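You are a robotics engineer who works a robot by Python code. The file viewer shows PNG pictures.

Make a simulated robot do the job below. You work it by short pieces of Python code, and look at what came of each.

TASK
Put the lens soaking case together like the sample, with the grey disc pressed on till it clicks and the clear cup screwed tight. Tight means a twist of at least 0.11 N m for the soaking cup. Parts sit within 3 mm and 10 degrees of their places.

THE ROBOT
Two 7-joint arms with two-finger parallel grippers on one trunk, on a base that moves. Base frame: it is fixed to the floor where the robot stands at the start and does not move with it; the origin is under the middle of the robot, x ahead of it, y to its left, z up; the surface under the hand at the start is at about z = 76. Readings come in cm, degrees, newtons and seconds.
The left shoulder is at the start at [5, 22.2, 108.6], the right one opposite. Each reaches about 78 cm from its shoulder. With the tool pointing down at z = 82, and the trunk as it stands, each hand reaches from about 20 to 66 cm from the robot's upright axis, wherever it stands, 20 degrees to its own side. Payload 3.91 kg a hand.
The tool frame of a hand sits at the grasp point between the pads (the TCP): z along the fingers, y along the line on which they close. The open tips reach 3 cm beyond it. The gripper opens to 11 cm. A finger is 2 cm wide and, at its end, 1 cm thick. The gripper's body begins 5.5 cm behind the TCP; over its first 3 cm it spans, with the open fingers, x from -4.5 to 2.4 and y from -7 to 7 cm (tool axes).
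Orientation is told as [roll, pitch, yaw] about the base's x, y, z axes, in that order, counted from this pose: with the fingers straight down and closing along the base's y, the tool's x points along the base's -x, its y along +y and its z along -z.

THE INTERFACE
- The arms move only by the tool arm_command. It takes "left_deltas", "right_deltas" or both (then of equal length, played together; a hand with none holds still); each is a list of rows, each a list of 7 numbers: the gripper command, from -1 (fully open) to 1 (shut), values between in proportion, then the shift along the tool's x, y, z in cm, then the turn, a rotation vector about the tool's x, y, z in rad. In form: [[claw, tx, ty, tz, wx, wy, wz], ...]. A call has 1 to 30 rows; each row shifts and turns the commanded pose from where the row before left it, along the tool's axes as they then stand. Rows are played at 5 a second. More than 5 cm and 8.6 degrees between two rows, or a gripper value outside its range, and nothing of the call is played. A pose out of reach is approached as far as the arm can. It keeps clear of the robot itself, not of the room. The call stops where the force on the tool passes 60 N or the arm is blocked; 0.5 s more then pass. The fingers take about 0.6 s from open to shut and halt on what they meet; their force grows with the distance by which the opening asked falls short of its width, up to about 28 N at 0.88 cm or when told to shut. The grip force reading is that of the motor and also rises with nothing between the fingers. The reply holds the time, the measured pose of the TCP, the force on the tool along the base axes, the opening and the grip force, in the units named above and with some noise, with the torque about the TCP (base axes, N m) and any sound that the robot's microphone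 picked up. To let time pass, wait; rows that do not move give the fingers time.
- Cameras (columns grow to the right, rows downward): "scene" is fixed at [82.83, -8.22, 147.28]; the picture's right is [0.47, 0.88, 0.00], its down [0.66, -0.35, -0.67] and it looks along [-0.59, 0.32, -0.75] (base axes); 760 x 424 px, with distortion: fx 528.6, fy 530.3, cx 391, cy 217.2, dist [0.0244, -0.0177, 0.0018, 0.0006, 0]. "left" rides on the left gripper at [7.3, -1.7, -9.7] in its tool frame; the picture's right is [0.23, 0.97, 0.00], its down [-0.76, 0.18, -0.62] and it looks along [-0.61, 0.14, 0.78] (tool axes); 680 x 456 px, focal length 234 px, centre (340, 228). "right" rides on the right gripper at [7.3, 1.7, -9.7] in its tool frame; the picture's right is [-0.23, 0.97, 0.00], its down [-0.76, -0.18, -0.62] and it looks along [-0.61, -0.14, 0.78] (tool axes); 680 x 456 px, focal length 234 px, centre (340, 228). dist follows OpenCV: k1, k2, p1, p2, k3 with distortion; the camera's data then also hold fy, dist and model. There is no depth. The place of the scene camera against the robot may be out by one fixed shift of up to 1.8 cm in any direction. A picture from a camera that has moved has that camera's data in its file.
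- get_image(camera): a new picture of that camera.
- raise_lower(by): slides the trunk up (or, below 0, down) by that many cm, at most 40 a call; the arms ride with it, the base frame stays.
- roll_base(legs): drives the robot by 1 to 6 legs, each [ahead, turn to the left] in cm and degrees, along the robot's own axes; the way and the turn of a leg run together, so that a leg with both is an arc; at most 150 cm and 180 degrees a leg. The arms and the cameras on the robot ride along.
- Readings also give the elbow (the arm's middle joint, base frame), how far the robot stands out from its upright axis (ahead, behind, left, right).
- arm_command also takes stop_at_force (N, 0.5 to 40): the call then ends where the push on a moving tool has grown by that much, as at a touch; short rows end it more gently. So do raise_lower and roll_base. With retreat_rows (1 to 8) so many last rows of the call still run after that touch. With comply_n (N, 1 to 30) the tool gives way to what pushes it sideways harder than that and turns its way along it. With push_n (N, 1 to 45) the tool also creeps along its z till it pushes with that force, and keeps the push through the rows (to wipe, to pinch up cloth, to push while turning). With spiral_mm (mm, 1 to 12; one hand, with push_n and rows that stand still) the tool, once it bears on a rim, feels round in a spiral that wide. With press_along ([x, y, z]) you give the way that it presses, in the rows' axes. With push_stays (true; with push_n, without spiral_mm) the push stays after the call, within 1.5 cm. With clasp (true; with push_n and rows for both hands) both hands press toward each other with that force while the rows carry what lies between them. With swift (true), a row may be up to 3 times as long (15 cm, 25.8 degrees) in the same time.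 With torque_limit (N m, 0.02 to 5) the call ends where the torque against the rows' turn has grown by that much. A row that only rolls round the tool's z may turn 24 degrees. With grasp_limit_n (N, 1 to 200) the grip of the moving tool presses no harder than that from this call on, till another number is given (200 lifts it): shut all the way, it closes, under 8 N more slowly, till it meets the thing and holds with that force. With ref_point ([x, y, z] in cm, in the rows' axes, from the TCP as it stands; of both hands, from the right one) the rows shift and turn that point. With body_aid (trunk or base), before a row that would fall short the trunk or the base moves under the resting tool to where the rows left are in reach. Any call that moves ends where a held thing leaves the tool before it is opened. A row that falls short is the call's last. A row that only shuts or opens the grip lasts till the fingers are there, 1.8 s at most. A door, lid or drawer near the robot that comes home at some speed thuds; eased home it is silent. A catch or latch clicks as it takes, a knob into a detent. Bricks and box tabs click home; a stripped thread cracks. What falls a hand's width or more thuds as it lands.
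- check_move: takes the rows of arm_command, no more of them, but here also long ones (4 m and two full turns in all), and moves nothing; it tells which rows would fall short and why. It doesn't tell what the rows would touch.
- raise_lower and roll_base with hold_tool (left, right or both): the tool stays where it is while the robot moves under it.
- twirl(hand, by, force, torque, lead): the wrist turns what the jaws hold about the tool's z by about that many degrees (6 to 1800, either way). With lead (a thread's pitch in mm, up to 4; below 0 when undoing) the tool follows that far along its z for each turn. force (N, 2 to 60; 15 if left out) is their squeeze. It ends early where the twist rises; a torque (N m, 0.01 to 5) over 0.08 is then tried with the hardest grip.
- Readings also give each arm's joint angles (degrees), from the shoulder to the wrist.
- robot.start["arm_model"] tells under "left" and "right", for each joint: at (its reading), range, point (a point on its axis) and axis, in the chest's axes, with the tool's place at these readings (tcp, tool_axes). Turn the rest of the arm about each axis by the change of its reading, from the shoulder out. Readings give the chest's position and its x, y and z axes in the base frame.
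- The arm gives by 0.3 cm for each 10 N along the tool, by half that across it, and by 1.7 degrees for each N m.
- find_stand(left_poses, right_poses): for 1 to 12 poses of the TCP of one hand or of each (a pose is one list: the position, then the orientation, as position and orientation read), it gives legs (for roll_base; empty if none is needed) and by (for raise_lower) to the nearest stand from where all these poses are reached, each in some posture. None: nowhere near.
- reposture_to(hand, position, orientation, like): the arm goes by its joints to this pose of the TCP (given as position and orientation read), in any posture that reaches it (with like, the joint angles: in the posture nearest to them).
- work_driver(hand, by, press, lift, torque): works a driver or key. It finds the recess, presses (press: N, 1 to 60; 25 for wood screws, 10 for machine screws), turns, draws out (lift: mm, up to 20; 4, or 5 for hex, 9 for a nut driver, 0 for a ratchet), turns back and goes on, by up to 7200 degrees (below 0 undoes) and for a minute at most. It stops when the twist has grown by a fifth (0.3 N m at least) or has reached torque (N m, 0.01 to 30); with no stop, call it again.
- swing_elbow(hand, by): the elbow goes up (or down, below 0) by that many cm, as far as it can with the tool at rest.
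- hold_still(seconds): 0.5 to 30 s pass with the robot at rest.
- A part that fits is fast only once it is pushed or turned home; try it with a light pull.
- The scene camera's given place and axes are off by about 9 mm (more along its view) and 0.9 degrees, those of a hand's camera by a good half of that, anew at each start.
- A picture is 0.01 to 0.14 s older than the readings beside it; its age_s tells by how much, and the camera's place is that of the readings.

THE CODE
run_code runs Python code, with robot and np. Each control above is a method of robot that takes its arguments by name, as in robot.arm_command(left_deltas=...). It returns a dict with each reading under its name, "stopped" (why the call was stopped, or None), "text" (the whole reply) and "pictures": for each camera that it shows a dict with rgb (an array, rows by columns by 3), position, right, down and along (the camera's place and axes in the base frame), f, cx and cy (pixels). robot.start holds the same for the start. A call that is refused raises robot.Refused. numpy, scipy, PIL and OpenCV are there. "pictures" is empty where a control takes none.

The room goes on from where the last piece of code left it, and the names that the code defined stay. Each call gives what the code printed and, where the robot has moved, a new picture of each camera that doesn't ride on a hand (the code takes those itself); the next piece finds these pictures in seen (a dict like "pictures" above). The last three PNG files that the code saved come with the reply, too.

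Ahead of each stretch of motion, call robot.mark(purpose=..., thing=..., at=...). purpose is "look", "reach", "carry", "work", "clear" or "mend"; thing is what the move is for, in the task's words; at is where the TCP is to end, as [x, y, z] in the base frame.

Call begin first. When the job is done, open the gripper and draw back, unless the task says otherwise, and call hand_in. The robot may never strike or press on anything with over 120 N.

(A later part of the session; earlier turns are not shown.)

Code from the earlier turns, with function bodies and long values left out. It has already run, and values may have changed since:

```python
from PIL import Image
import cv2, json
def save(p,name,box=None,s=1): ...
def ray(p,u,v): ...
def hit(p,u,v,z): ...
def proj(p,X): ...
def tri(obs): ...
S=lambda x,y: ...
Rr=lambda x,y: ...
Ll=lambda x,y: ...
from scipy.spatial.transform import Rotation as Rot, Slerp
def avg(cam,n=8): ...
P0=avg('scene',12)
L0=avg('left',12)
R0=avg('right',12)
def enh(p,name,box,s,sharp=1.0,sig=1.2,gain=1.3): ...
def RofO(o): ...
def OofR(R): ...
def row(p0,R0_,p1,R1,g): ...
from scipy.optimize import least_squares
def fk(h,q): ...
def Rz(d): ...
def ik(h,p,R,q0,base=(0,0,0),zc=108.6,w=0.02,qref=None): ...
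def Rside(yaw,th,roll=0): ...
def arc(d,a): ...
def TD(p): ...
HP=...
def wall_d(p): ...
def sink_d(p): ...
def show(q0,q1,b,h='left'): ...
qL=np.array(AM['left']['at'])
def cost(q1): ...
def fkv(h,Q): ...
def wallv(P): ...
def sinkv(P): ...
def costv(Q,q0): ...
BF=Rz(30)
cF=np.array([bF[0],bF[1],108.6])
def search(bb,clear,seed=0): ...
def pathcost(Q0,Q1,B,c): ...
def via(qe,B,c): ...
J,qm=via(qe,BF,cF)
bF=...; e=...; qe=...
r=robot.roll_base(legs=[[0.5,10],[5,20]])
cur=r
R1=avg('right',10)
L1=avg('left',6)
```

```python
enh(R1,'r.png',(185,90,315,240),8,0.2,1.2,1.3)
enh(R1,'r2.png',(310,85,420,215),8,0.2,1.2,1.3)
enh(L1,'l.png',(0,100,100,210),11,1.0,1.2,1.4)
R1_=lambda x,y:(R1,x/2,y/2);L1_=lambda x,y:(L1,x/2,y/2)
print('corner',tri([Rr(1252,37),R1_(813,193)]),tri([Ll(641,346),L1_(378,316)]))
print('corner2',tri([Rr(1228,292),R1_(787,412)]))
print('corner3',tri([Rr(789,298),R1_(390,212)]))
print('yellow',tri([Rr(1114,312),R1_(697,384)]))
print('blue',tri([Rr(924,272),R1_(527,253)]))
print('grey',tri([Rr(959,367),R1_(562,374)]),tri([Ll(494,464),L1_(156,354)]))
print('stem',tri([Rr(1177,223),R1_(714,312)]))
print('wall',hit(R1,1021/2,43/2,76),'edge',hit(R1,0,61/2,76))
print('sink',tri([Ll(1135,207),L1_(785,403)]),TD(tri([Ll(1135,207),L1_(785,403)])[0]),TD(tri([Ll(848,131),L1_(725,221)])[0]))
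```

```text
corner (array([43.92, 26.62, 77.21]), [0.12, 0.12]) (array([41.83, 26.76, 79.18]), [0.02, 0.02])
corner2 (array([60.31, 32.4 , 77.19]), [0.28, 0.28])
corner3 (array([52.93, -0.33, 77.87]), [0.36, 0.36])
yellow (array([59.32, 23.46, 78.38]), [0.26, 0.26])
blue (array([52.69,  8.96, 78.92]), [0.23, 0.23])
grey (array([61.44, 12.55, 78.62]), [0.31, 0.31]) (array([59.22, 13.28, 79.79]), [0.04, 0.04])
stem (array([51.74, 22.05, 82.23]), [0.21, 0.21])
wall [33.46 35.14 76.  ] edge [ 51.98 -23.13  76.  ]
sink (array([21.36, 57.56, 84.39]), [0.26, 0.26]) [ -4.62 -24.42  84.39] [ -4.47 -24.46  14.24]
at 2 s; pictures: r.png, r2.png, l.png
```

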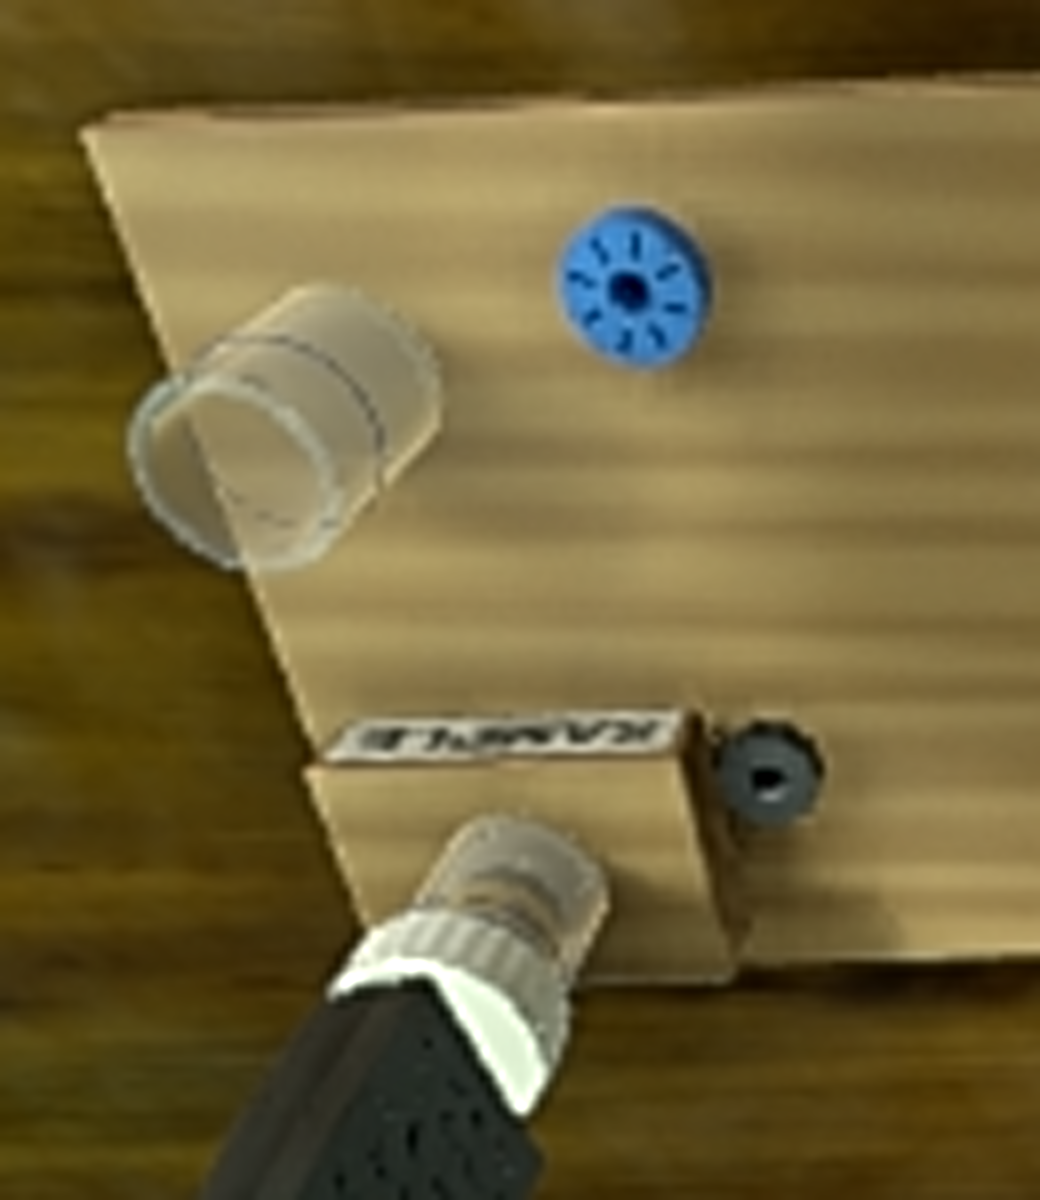

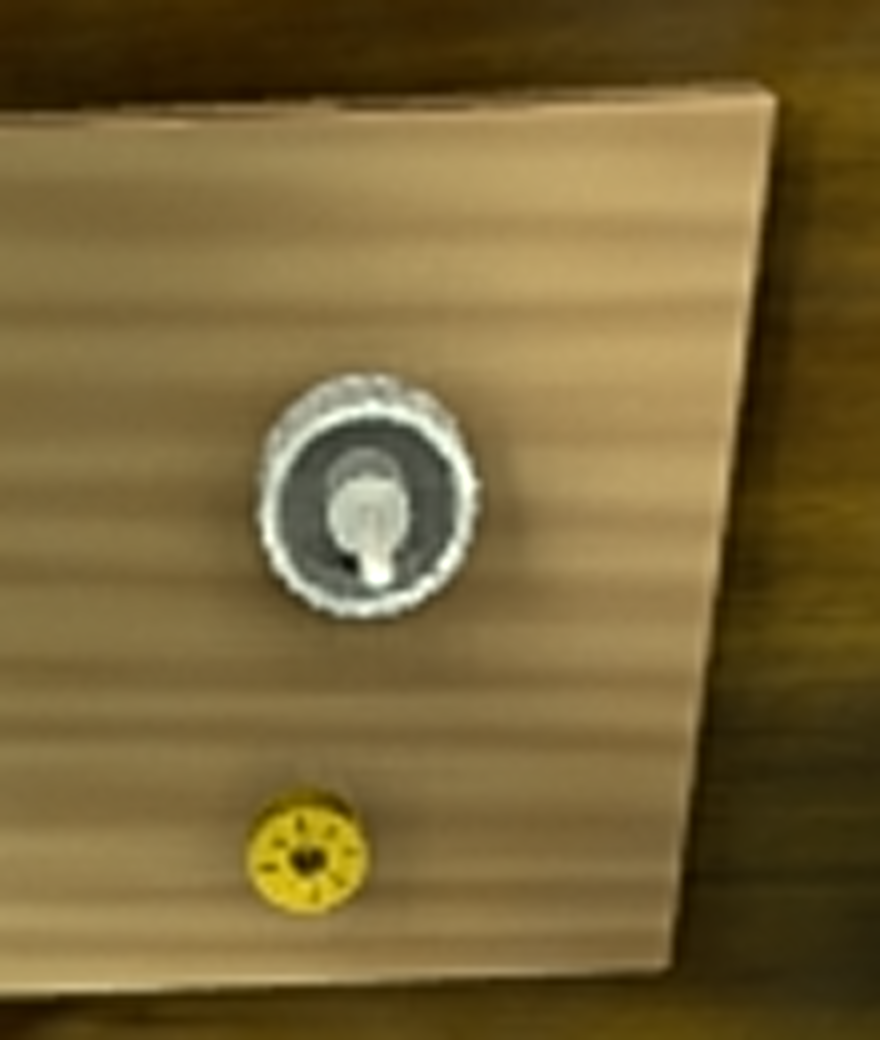

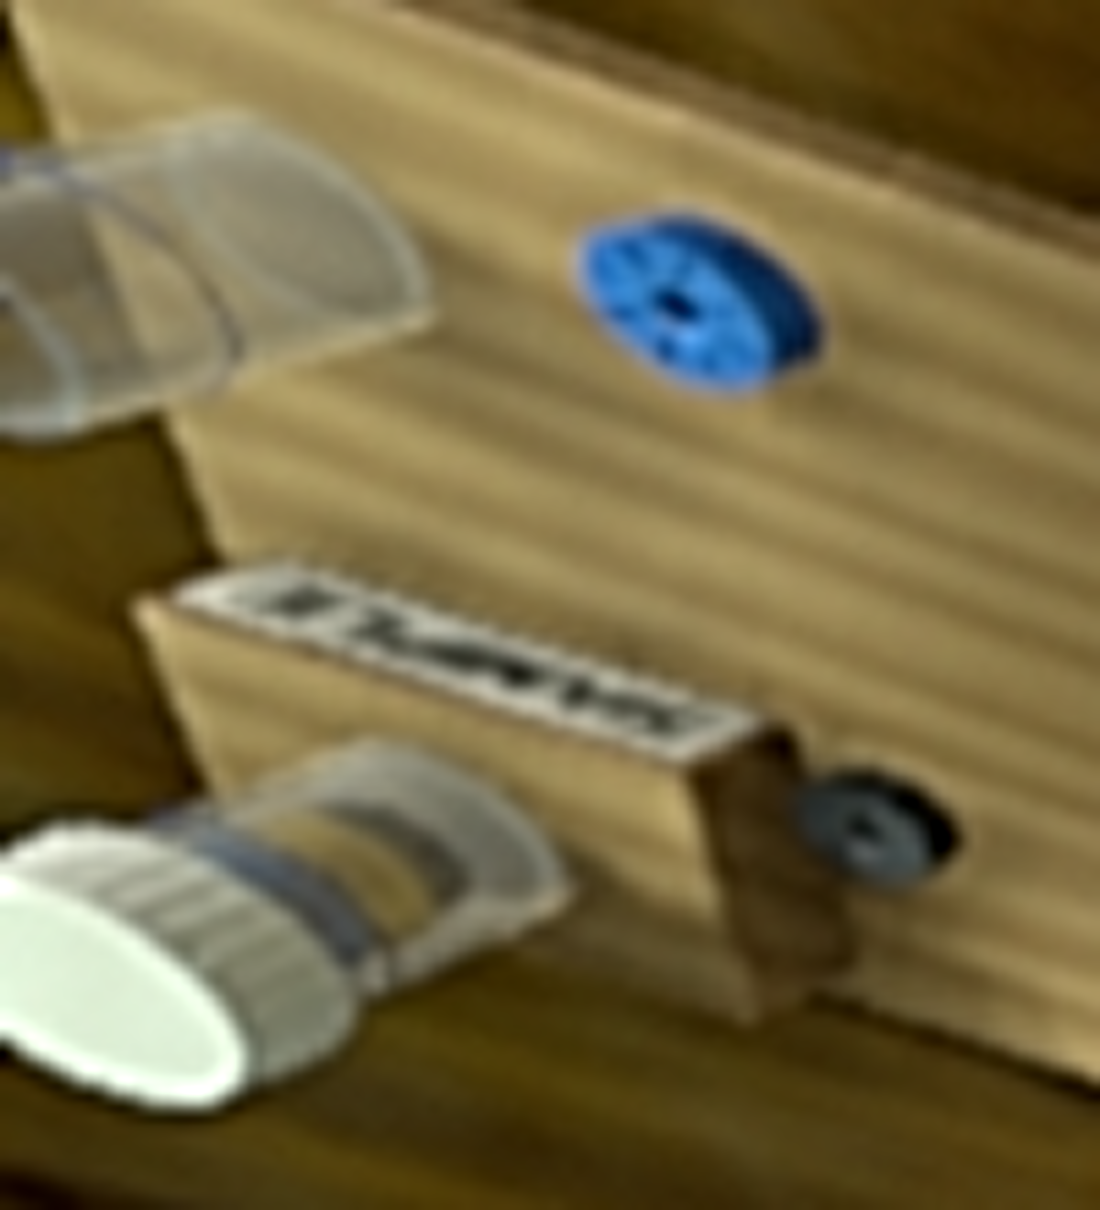

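```python
CAM={'right':(np.array([7.3,1.7,-9.7]),np.array([[-.23,.97,0],[-.76,-.18,-.62],[-.61,-.14,.78]]).T),
     'left':(np.array([7.3,-1.7,-9.7]),np.array([[.23,.97,0],[-.76,.18,-.62],[-.61,.14,.78]]).T)}
ps=[robot.get_image(camera='right')['pictures']['right'] for _ in range(5)]
for p in ps: print(p['position'].tolist(),p['right'].tolist(),p['along'].tolist())
G=lambda w:1-w/5.5
def pose(h,r=None):
    r=r or cur;return np.array(r[h+'_position'],float),RofO(r[h+'_orientation'])
CMD={h:pose(h) for h in('left','right')};GR={'left':-1,'right':-1}
from scipy.special import comb
def plan(h,pts,R1=None,g=None,n=None,v=3.0,w=7.5,start=None,rot=(0,1),gs=(0,1)):
    # Bezier path through control points pts (last = goal), eased
    p0,R0_=start or CMD[h];R1=R0_ if R1 is None else R1;g0=GR[h];g=g0 if g is None else g
    C=np.vstack([p0,np.atleast_2d(np.array(pts,float))]);k=len(C)-1;t=np.linspace(0,1,400)
    P=sum(comb(k,i)*(t**i*(1-t)**(k-i))[:,None]*C[i] for i in range(k+1))
    s=np.r_[0,np.cumsum(np.linalg.norm(np.diff(P,axis=0),axis=1))];L=s[-1];s=s/L if L>1e-6 else t
    rv=Rot.from_matrix(R0_.T@R1).as_rotvec();ang=np.degrees(np.linalg.norm(rv))
    if n is None: n=int(max(2,np.ceil(1.25*L/v),np.ceil(1.25*ang/w/(rot[1]-rot[0]))))
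    u=np.arange(1,n+1)/n;a=.2
    e=np.where(u<a,u*u/(2*a),np.where(u>1-a,1-a-(1-u)**2/(2*a),u-a/2))/(1-a)
    rows=[];pp,Rp=p0,R0_;cl=lambda x,r:np.clip((x-r[0])/(r[1]-r[0]),0,1)
    for x in e:
        p=np.array([np.interp(x,s,P[:,j]) for j in range(3)]);R=R0_@Rot.from_rotvec(rv*cl(x,rot)).as_matrix()
        rows.append([float(z) for z in row(pp,Rp,p,R,g0+(g-g0)*cl(x,gs))]);pp,Rp=p,R
    return dict(h=h,rows=rows,end=(pp,Rp),g=g)
def brief(r,hs=('left','right')):
    print('t',r.get('time'),'stopped',r['stopped'],{k:v for k,v in r.items() if k not in robot.start})
    for h in hs: print(' ',h,r[h+'_position'],r[h+'_orientation'],'F',r[h+'_wrist_force'],'M',r[h+'_moment'],'w',r[h+'_gripper_width'],r[h+'_finger_force'],'q',r[h+'_joint angles'],'el',r[h+'_elbow'])
    print('  chest',r['chest position'])
def run(*pl,**kw):
    global cur
    cur=robot.arm_command(**{p['h']+'_deltas':p['rows'] for p in pl},**kw)
    for p in pl:
        GR[p['h']]=p['g'];CMD[p['h']]=p['end'] if not cur['stopped'] and 'push_n' not in kw else pose(p['h'])
        print('cmd',p['h'],p['end'][0],OofR(p['end'][1]))
    brief(cur,[p['h'] for p in pl]);return cur
def chk(*pl): print(robot.check_move(**{p['h']+'_deltas':p['rows'] for p in pl})['text'])
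pl=plan('right',[(52,10,97),(52.7,9.0,88)],RofO([0,0,-20]),G(4.2));chk(pl)
robot.mark(purpose='reach',thing='blue basket',at=[52.7,9.0,80.5])
run(pl)
R2=avg('right',10);P2=avg('scene',6);C2=dict(cur)
enh(R2,'r.png',(0,0,680,456),2,0.3,1.2,1.3)
enh(P2,'s.png',(280,150,580,424),4,0.6,1.2,1.6)
```

```text
[41.04, 16.32, 112.93] [-0.2901, 0.957, 0.0006] [0.597, 0.1814, -0.7815]
[41.04, 16.32, 112.93] [-0.2901, 0.957, 0.0006] [0.597, 0.1814, -0.7815]
[41.04, 16.32, 112.93] [-0.2901, 0.957, 0.0006] [0.597, 0.1814, -0.7815]
[41.04, 16.32, 112.93] [-0.2901, 0.957, 0.0006] [0.597, 0.1814, -0.7815]
[41.04, 16.32, 112.93] [-0.2901, 0.957, 0.0006] [0.597, 0.1814, -0.7815]
every row is in reach
cmd right [52.7  9.  88. ] [  0.   0. -20.]
t 4.7 stopped None {"right joints allow a turn about the tool's z of": [240.0, -100.0]}
  right [52.69, 8.98, 88.0] [0.0, -0.2, -20.1] F [0.2, 0.3, 0.4] M [0.0, -0.01, -0.02] w 4.21 0.0 q [92.0, 43.3, -95.8, 102.3, -89.5, 85.5, -71.0] el [50.17, -19.53, 109.25]
  chest [5.27, 1.86, 108.63]
at 5 s; pictures: scene, r.png, s.png
```

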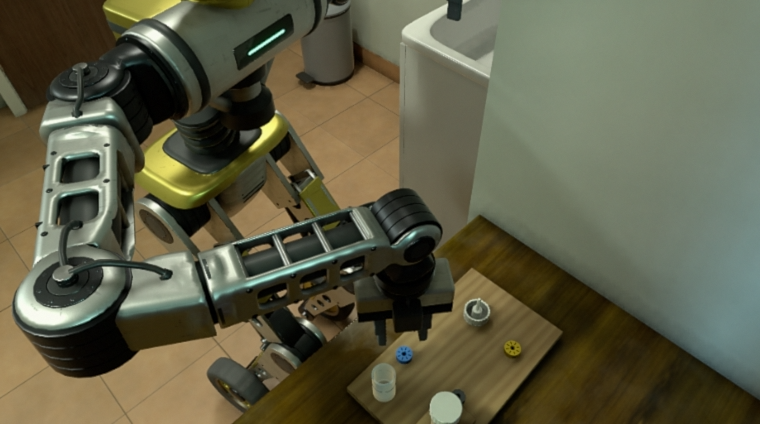

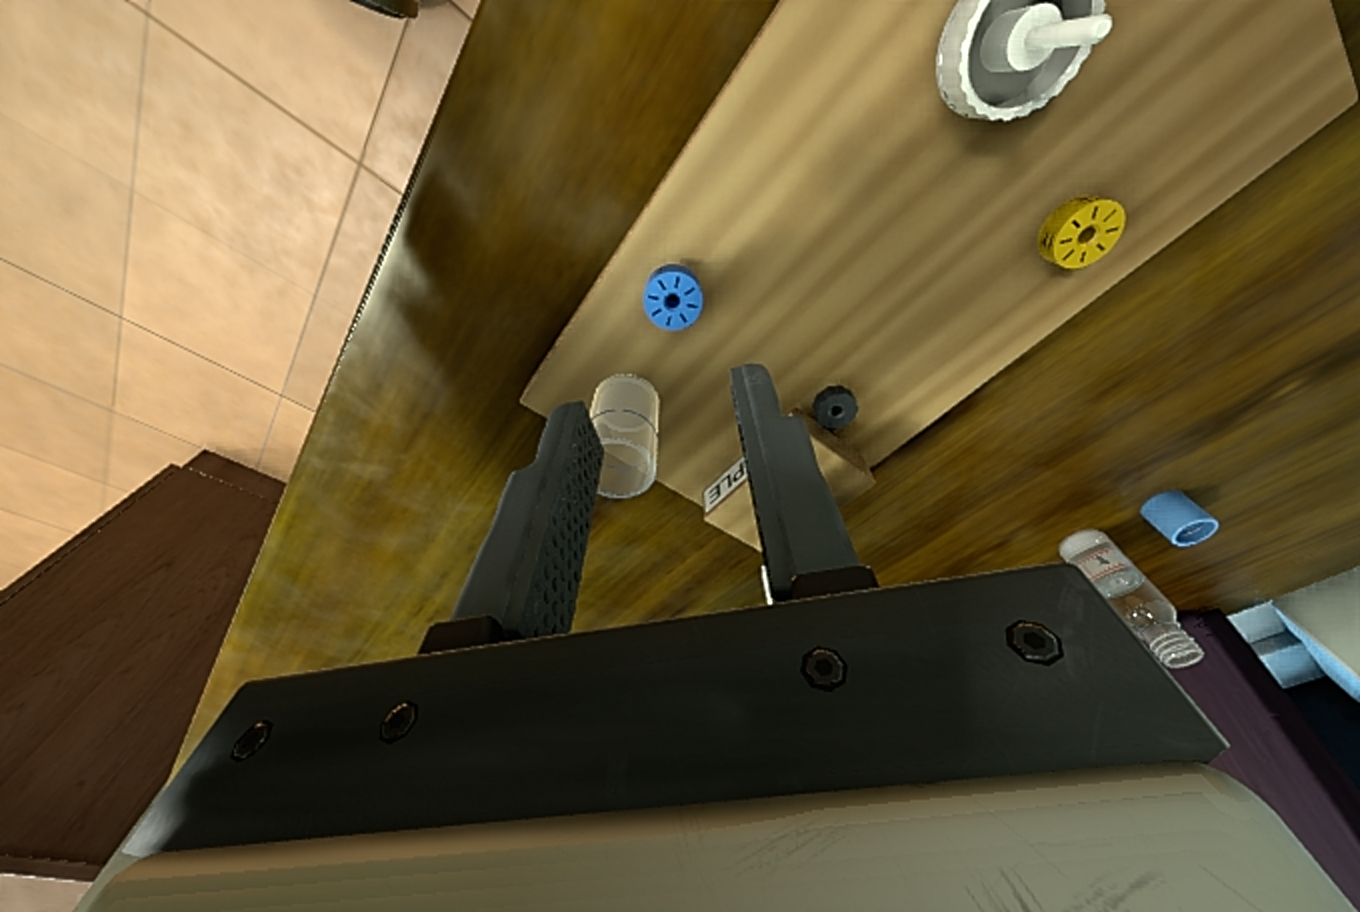

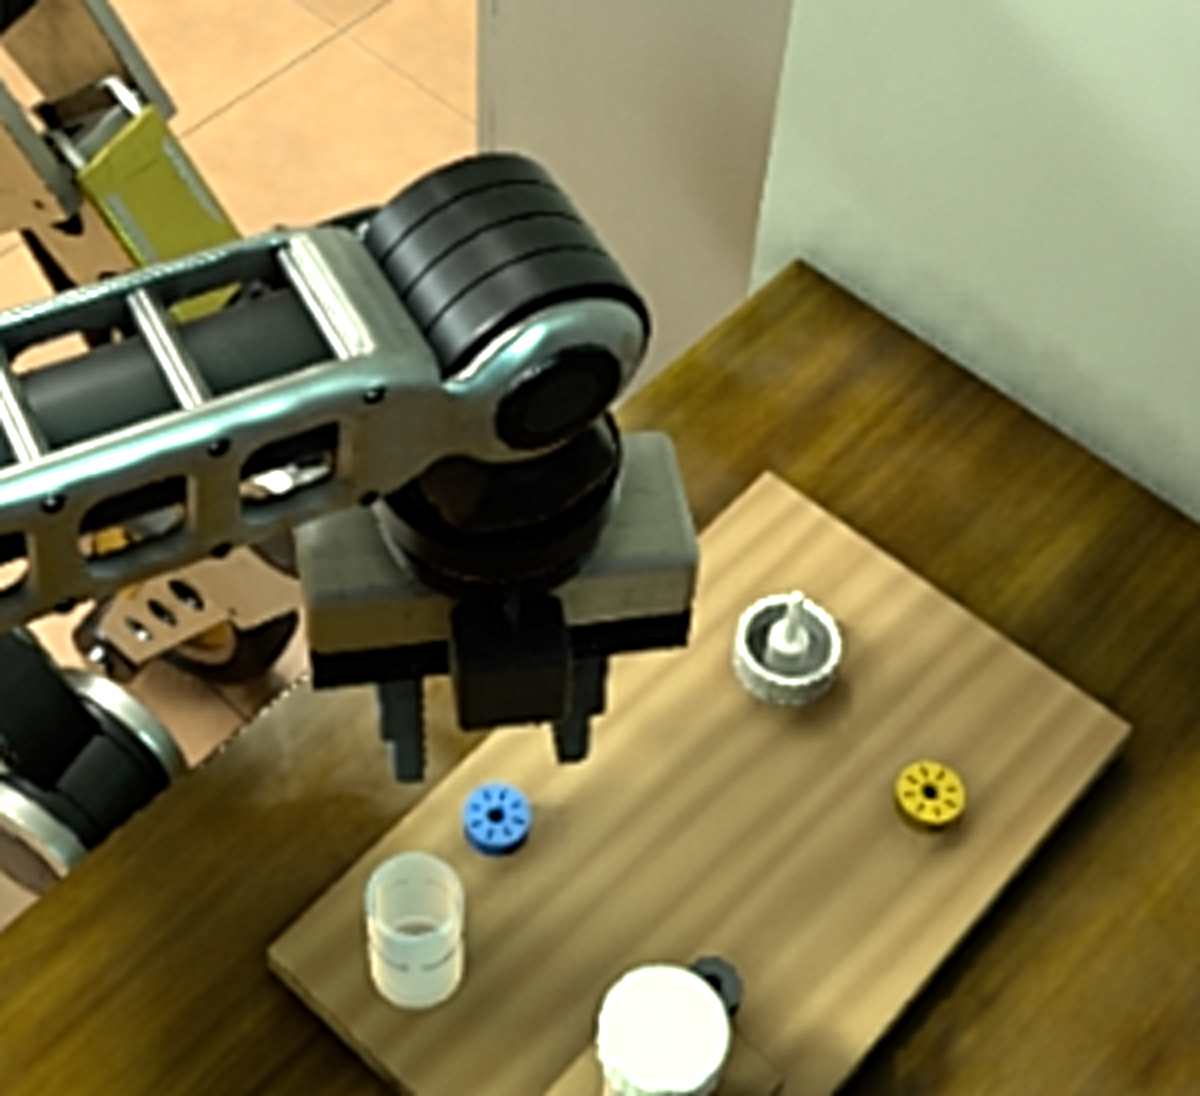

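```python
from PIL import ImageDraw
def tile(p,cx,cy,h=20,s=12,gain=1.3,gam=1.0,marks=None,curves=None,sharp=0):
    a=p['f32'];x0=int(round(cx))-h;y0=int(round(cy))-h
    if sharp: a=a+sharp*(a-cv2.GaussianBlur(a,(0,0),1.3))
    M=np.array([[1/s,0,x0],[0,1/s,y0]])
    o=cv2.warpAffine(a,M,(2*h*s,2*h*s),flags=cv2.INTER_CUBIC|cv2.WARP_INVERSE_MAP)
    im=Image.fromarray((np.clip(o*gain/255,0,1)**gam*255).astype(np.uint8));d=ImageDraw.Draw(im)
    st=5 if h<=25 else 10
    for x in range(x0,x0+2*h):
        if x%st==0: d.line([((x-x0)*s,0),((x-x0)*s,7)],fill='red');d.text(((x-x0)*s+2,7),str(x),fill='red')
    for y in range(y0,y0+2*h):
        if y%st==0:
            d.line([(0,(y-y0)*s),(7,(y-y0)*s)],fill='red');d.text((9,(y-y0)*s-4),str(y),fill='red')
            for x in range(x0,x0+2*h):
                if x%st==0: d.ellipse([(x-x0)*s-1,(y-y0)*s-1,(x-x0)*s+1,(y-y0)*s+1],fill='red')
    for cv in curves or []: d.line([((u-x0)*s,(v-y0)*s) for u,v in cv],fill=(255,0,255))
    for u,v in (marks if marks is not None else []):
        X,Y=(u-x0)*s,(v-y0)*s;d.line([(X-5,Y),(X+5,Y)],fill='lime');d.line([(X,Y-5),(X,Y+5)],fill='lime')
    return im
def sheet(ts,name,nc=3):
    w=max(t.width for t in ts);h=max(t.height for t in ts);im=Image.new('RGB',(w*min(nc,len(ts)),h*((len(ts)+nc-1)//nc)))
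    for i,t in enumerate(ts): im.paste(t,(w*(i%nc),h*(i//nc)))
    im.save(name)
sheet([tile(R1,238,226,25,12,1.5,.6),tile(R1,440,188,25,12,1.5,.6),tile(R2,288,216,25,12,1.5,.6),tile(R2,376,200,25,12,1.5,.6)],'a.png',2)
sheet([tile(R2,336,150),tile(R2,542,117,24,10),tile(R2,418,204),tile(R2,540,18),tile(R2,262,201),tile(R2,670,50)],'b.png')
sheet([tile(R0,238,226,25,12,1.5,.6),tile(R0,440,188,25,12,1.5,.6),tile(L1,230,165,25,12,1.5,.6),tile(L0,435,210,25,12,1.5,.6)],'c.png',2)
```

```text
at 5 s; pictures: a.png, b.png, c.png
```

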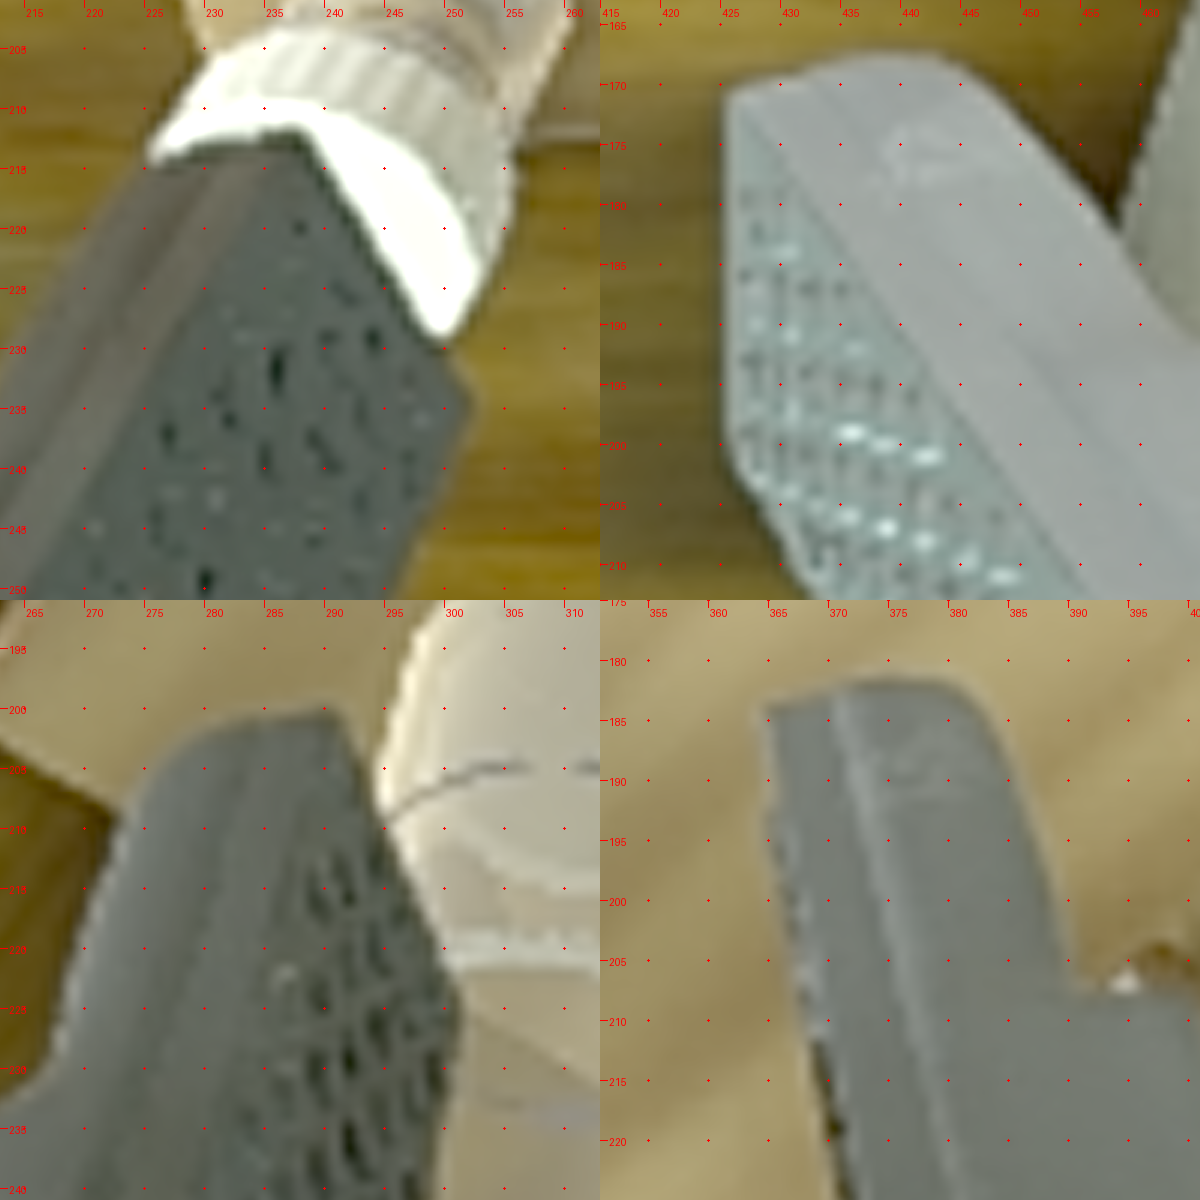

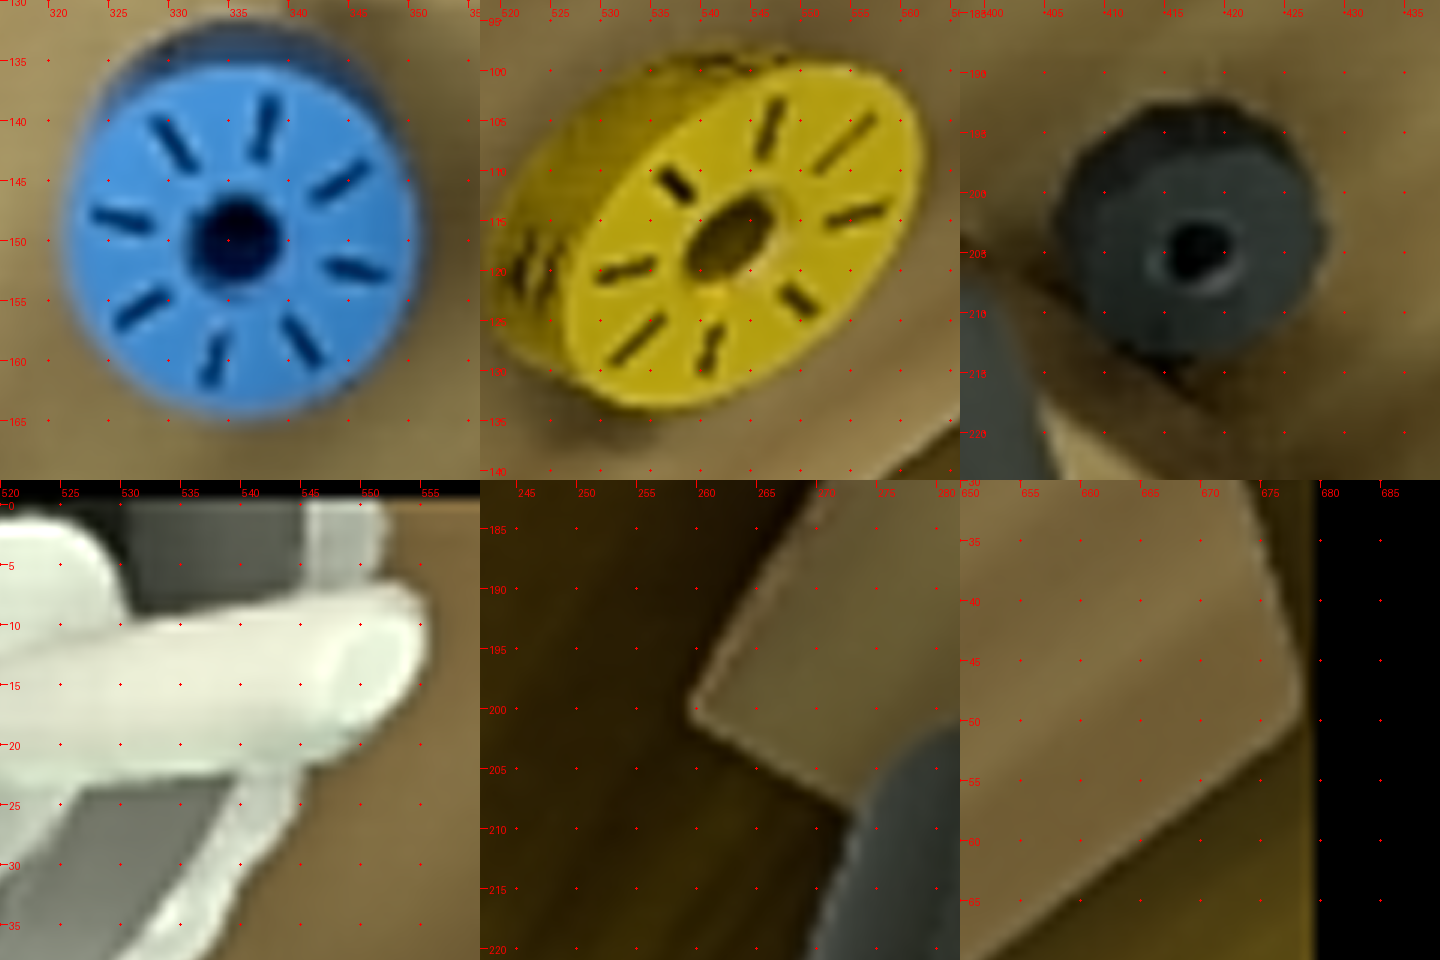

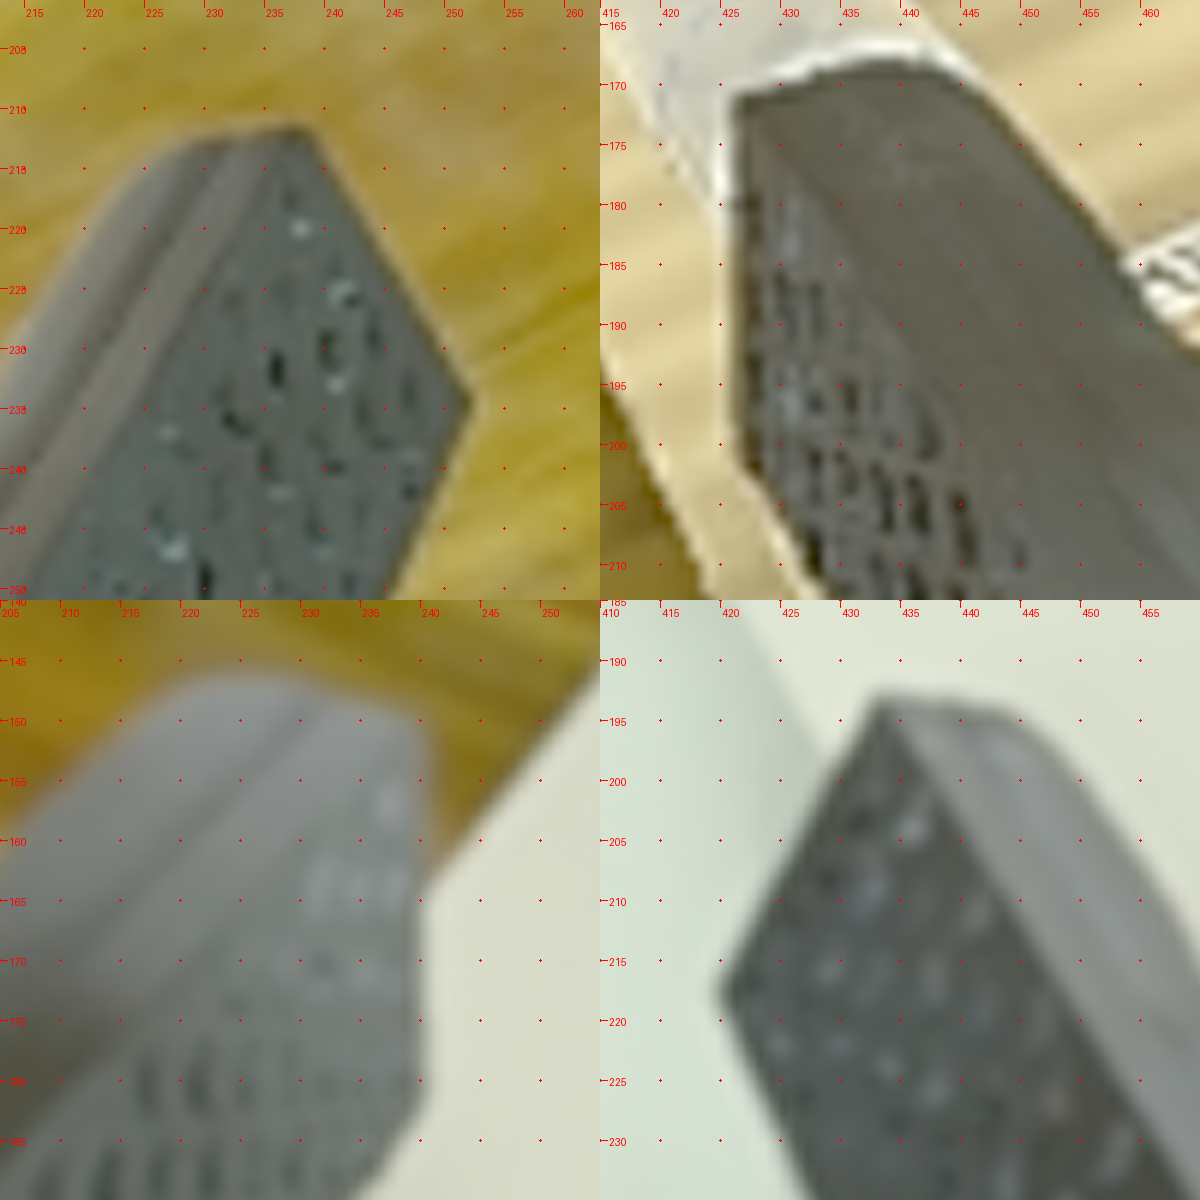

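```python
W0=dict(blue=(52.69,8.96,78.92),yel=(59.32,23.46,78.38),grey=(61.44,12.55,78.62),stem=(51.74,22.05,82.23),c1=(43.92,26.62,77.21),c2=(60.31,32.4,77.19),c3=(52.93,-.33,77.87))
for nm,p in [('a',R0),('b',R1),('c',P0)]:
    sheet([tile(p,*proj(p,X)[0],12,15) for X in W0.values()],nm+'.png',4)
```

```text
at 5 s; pictures: a.png, b.png, c.png
```

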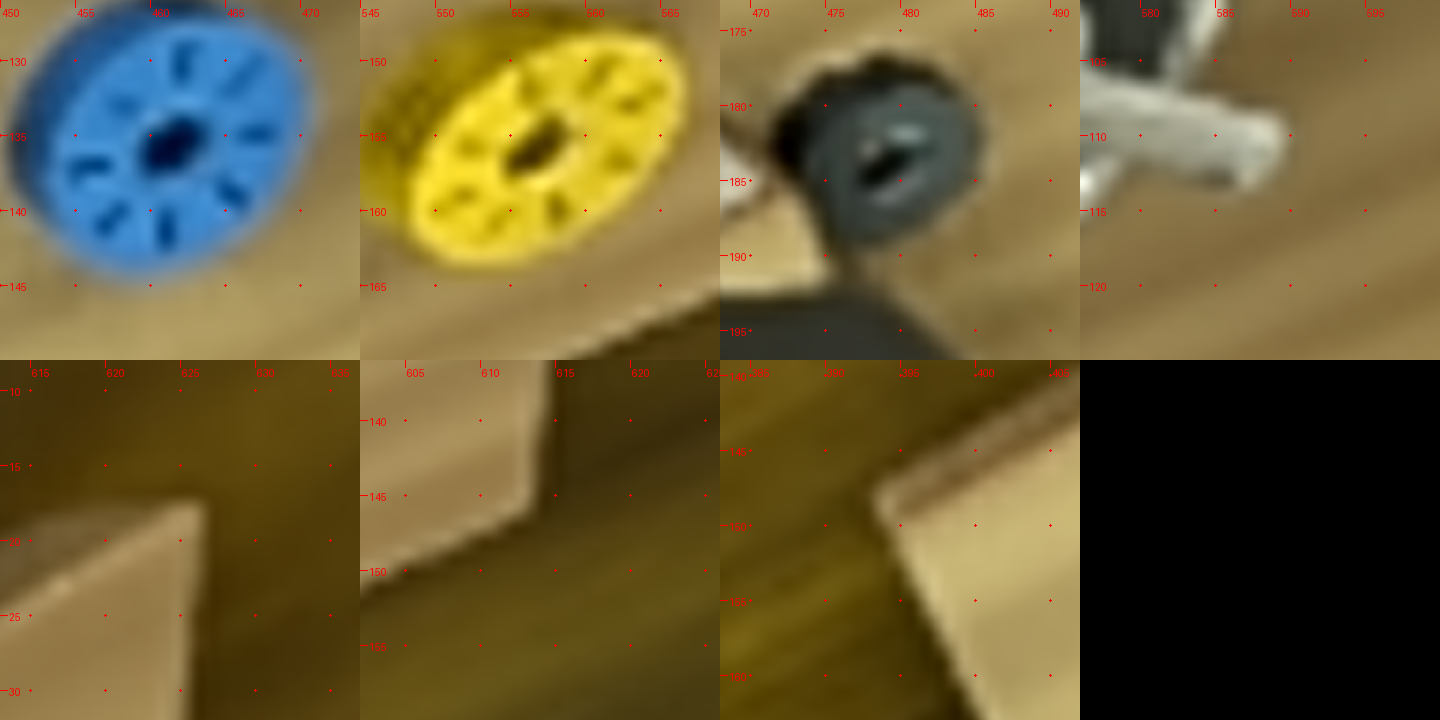

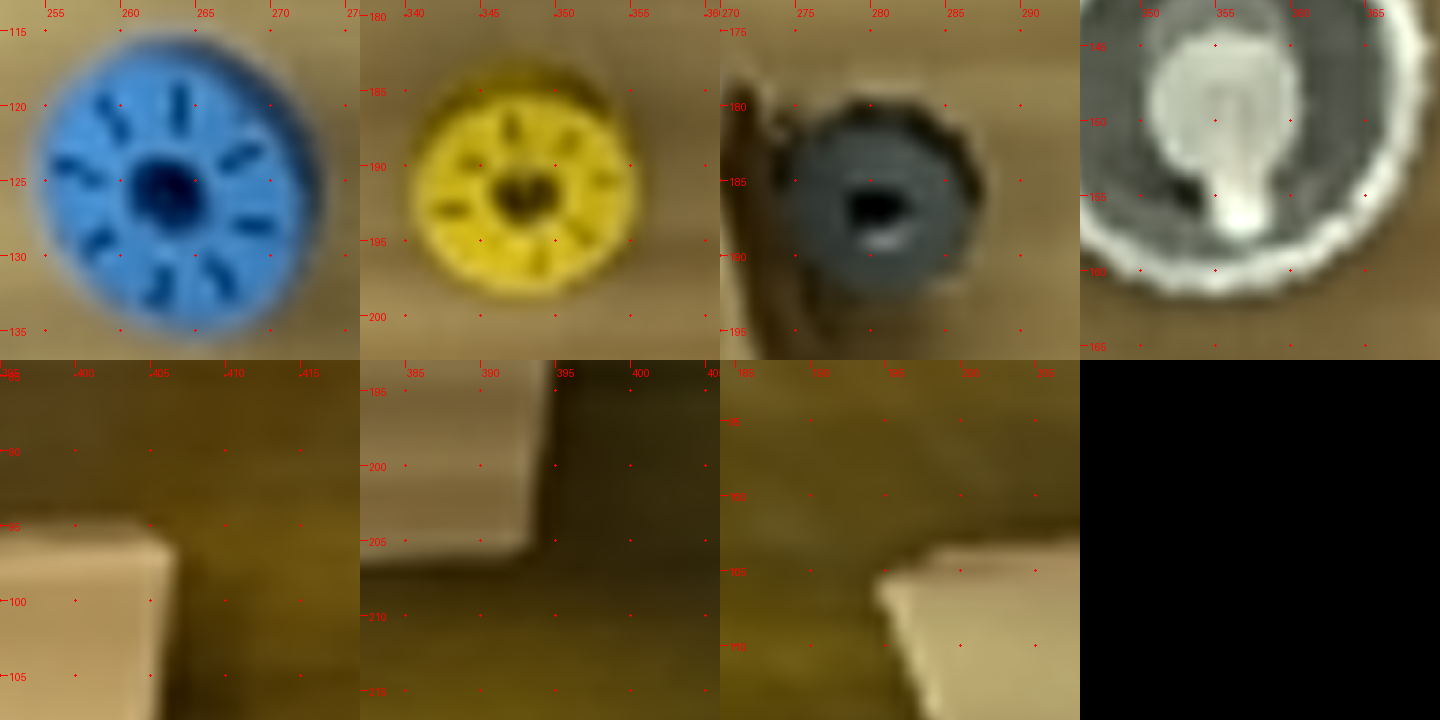

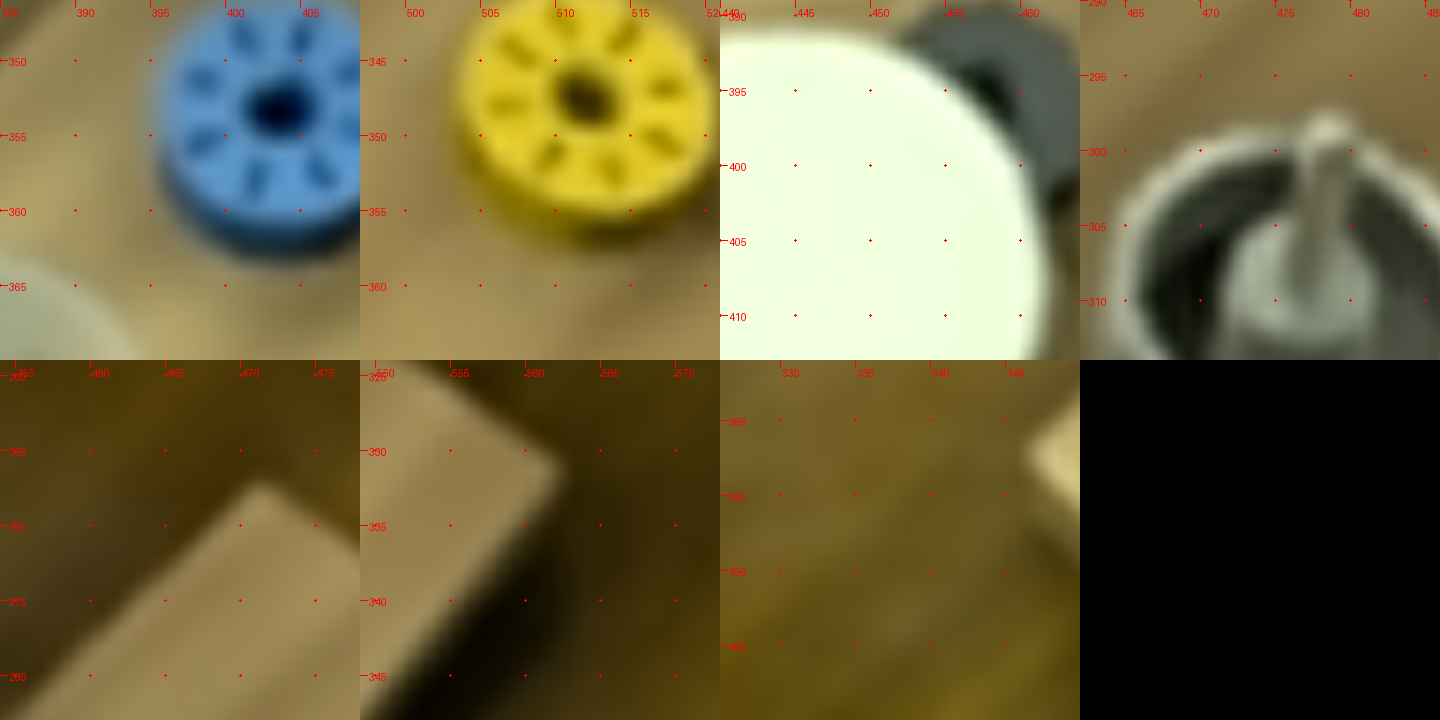

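```python
def camR(p):
    M=np.array([p['right'],p['down'],p['along']]).T;U,_,V=np.linalg.svd(M);return U@V
for p,rr,h in [(R0,robot.start,'right'),(R1,r,'right'),(R2,C2,'right'),(L0,robot.start,'left'),(L1,r,'left')]:
    t,R=pose(h,rr);print(R.T@(p['position']-t),(R.T@camR(p)).T.round(4).tolist())
g1=robot.get_image(camera='right');g2=robot.get_image(camera='right');print(g1['text'],np.abs(g1['pictures']['right']['rgb'].astype(int)-g2['pictures']['right']['rgb']).mean())
print(cur['pictures'].keys())
```

```text
[ 7.18  1.65 -9.83] [[-0.2286, 0.9735, 0.0019], [-0.7607, -0.1775, -0.6243], [-0.6075, -0.1442, 0.7811]]
[ 7.29  1.69 -9.99] [[-0.229, 0.9734, 0.0011], [-0.7606, -0.1782, -0.6242], [-0.6074, -0.1438, 0.7812]]
[ 7.17  1.7  -9.87] [[-0.2246, 0.9744, 0.0016], [-0.7631, -0.1749, -0.6221], [-0.606, -0.141, 0.7829]]
[ 7.37 -1.73 -9.85] [[0.2262, 0.9741, -0.0022], [-0.7622, 0.1756, -0.6231], [-0.6066, 0.1427, 0.7821]]
[ 7.35 -1.76 -9.7 ] [[0.2275, 0.9738, -0.0009], [-0.7624, 0.1775, -0.6223], [-0.6058, 0.1422, 0.7828]]
taken 11.899911850705195
dict_keys([])
at 5 s; pictures: none, as the robot has not moved
```

```python
def orth(M): U,_,V=np.linalg.svd(M);return U@V
CN={'right':(np.array([7.3,1.7,-9.7]),orth(np.array([[-.2275,.9738,0],[-.7615,-.178,-.6235],[-.607,-.142,.782]]).T)),
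    'left':(np.array([7.3,-1.7,-9.7]),orth(np.array([[.2275,.9738,0],[-.7615,.178,-.6235],[-.607,.142,.782]]).T)),
    'scene':(np.array(P0['position']),camR(P0))}
V={}  # name -> dict(cam, img, tool pose, sigma)
def addview(nm,cam,img,rr=None,sp=.04,sr=.08):
    V[nm]=dict(cam=cam,img=img,T=(np.zeros(3),np.eye(3)) if cam=='scene' else pose(cam,rr),sp=sp,sr=sr)
addview('R0','right',R0,robot.start,.15,.15);addview('R1','right',R1,r,.07,.1);addview('R2','right',R2,C2);addview('P0','scene',P0,sp=.001,sr=.001)
addview('L0','left',L0,robot.start,.15,.15);addview('L1','left',L1,r,.07,.1)
OBS={'R0':dict(blue=(461.9,135.9),yel=(557.2,155.9),grey=(479.3,183.9),stem=(587.8,111.2),c1=(626.7,17.3),c2=(613.4,146.1),c3=(394.6,150.3)),
'R1':dict(blue=(263.1,126.2),yel=(347.9,192.2),grey=(280.0,187.3),stem=(356.7,156.6),c1=(406.8,96.3),c2=(393.2,206.0),c3=(194.0,105.4)),
'R2':dict(blue=(335.8,150.5),yel=(543.6,117.2),grey=(418.0,205.3),stem=(551.2,13.8),c2=(679.0,49.5),c3=(259.3,200.9)),
'P0':dict(blue=(403.6,353.2),yel=(511.9,347.4),stem=(478.5,298.6),c1=(471.3,266.8),c2=(562.8,330.9),c3=(346.0,387.3))}
FOBS=[('right',(1,-5.51),(238.7,211.1)),('right',(-1,-5.51),(252.7,234.4)),('right',(1,5.51),(425.6,170.5)),('right',(-1,5.51),(425.6,201.0)),
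('right',(1,-2.105),(291.0,199.8)),('right',(-1,-2.105),(301.4,225.0)),('right',(1,2.105),(364.5,183.8)),
('left',(1,-5.495),(240.5,149.5)),('left',(-1,-5.495),(240.3,182.2)),('left',(1,5.495),(432.6,192.4)),('left',(-1,5.495),(419.6,217.6))]
LM={k:np.array(v) for k,v in W0.items()}
rv=lambda v:Rot.from_rotvec(np.radians(v)).as_matrix()
EXT={k:np.zeros(7) for k in CN};DV={}
def mk(cam,T,e,img=None):
    t=T[0]+T[1]@(CN[cam][0]+e[:3]);R=T[1]@CN[cam][1]@rv(e[3:6])
    p=dict(img) if img is not None else dict(f=234.4,cx=340.,cy=228.)
    p.update(position=t,right=R[:,0],down=R[:,1],along=R[:,2],f=p['f']*(1+e[6]),cx=p['cx']-.5,cy=p['cy']-.5)
    if 'fy' in p: p['fy']=p['fy']*(1+e[6])
    return p
def toolT(nm,d=None):
    v=V[nm];d=DV.get(nm,np.zeros(6)) if d is None else d;return v['T'][0]+d[:3],rv(d[3:])@v['T'][1]
def view(nm): v=V[nm];return mk(v['cam'],toolT(nm),EXT[v['cam']],v['img'])
I0=(np.zeros(3),np.eye(3))
def BA(verbose=True):
    global FG
    cams=list(CN);vs=[k for k in V if k in OBS];ls=list(LM)
    def un(x):
        i=0;E={c:x[7*j:7*j+7] for j,c in enumerate(cams)};i=21
        D={v:x[i+6*j:i+6*j+6] for j,v in enumerate(vs)};i+=6*len(vs)
        L={l:x[i+3*j:i+3*j+3] for j,l in enumerate(ls)};return E,D,L,x[-3:]
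    def f(x,pr=False):
        E,D,L,fg=un(x);o=[]
        for c in cams: o+=[E[c][:3]/(1.5 if c=='scene' else .4),E[c][3:6]/(1 if c=='scene' else .5),E[c][6:]/.003]
        for v in vs:
            p=mk(V[v]['cam'],toolT(v,D[v]),E[V[v]['cam']],V[v]['img']);ks=list(OBS[v])
            e=proj(p,[L[k] for k in ks])-np.array([OBS[v][k] for k in ks])
            if pr: print(v,dict(zip(ks,e.round(1).tolist())),D[v])
            o+=[e.ravel()/.3,D[v][:3]/V[v]['sp'],D[v][3:]/V[v]['sr']]
        for c,(a,y),uv in FOBS:
            e=proj(mk(c,I0,E[c]),[a*fg[0],y+np.sign(y)*fg[1],fg[2]])[0]-uv;o.append(e/.3)
            if pr: print(c[0],e.round(1),end=' ')
        o+=[(fg-[1,0,3])/[.05,.04,.04],np.array([L['c1'][2]-L['c2'][2],L['c1'][2]-L['c3'][2],L['blue'][2]-L['yel'][2]])/.015]
        return np.concatenate(o)
    x0=np.concatenate([EXT[c] for c in cams]+[DV.get(v,np.zeros(6)) for v in vs]+[LM[l] for l in ls]+[[1,0,3]])
    s=least_squares(f,x0,loss='soft_l1',f_scale=2);E,D,L,FG=un(s.x);EXT.update(E);DV.update(D);LM.update(L)
    sd=un(np.sqrt(np.diag(np.linalg.inv(s.jac.T@s.jac))))
    if verbose: f(s.x,True)
    print('\ncost',s.cost,'fg',FG)
    for c in cams: print(c,E[c][:6],round(E[c][6],4),sd[0][c][:6])
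    for l in ls: print(l,L[l],sd[2][l])
BA()
sheet([tile(view(v),*proj(view(v),LM[k])[0],12,15,marks=proj(view(v),LM[k])) for v,ks in [('L0',['yel','grey','c1','c2']),('L1',['blue','grey','stem','c1'])] for k in ks],'a.png',4)
```

```text
R0 {'blue': [-0.2, -0.2], 'yel': [-0.0, 0.0], 'grey': [0.1, 0.2], 'stem': [0.2, 0.2], 'c1': [-0.1, -0.2], 'c2': [-0.2, -0.0], 'c3': [0.1, -0.0]} [ 0.04 -0.    0.07 -0.04 -0.01 -0.04]
R1 {'blue': [-0.1, 0.0], 'yel': [-0.0, -0.0], 'grey': [0.2, -0.1], 'stem': [0.4, -0.2], 'c1': [-0.0, 0.2], 'c2': [-0.3, 0.0], 'c3': [-0.1, 0.0]} [ 0.04  0.04 -0.    0.   -0.04 -0.03]
R2 {'blue': [0.2, 0.0], 'yel': [-0.0, 0.0], 'grey': [-0.1, 0.0], 'stem': [-0.1, 0.1], 'c2': [0.1, -0.1], 'c3': [-0.1, -0.0]} [-0.02 -0.01 -0.    0.03  0.    0.04]
P0 {'blue': [-0.1, -0.1], 'yel': [0.1, -0.1], 'stem': [0.0, -0.1], 'c1': [-0.0, -0.0], 'c2': [-0.1, 0.2], 'c3': [0.1, 0.1]} [-0.  0.  0. -0. -0.  0.]
r [-0.3 -0.2] r [0.1 0.2] r [-0.   0.4] r [ 0.2 -0.6] r [-0.  -0.1] r [ 0.3 -0.1] r [-0.1  0.2] l [-0.4  0.2] l [ 0.6 -0.2] l [ 0.5 -0.2] l [-0.7  0.2] 
cost 24.675959859742925 fg [0.98 0.11 2.99]
right [0.19 0.43 0.69 0.3  0.51 0.46] 0.0005 [0.06 0.04 0.07 0.17 0.15 0.1 ]
left [-0.75  0.12  0.35  0.18  0.4  -0.05] 0.0009 [0.11 0.13 0.09 0.46 0.47 0.14]
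scene [-0.08  0.67  0.28 -0.2  -0.93 -0.24] 0.0001 [0.53 0.52 0.45 0.36 0.41 0.21]
blue [51.99  9.8  78.64] [0.07 0.05 0.14]
yel [58.35 23.89 78.64] [0.1  0.08 0.14]
grey [60.62 13.29 78.5 ] [0.11 0.06 0.16]
stem [51.08 22.62 82.16] [0.07 0.07 0.13]
c1 [43.28 27.07 77.58] [0.08 0.09 0.14]
c2 [59.3  32.53 77.58] [0.11 0.12 0.14]
c3 [52.31  0.68 77.58] [0.07 0.08 0.14]
at 5 s; pictures: a.png
```

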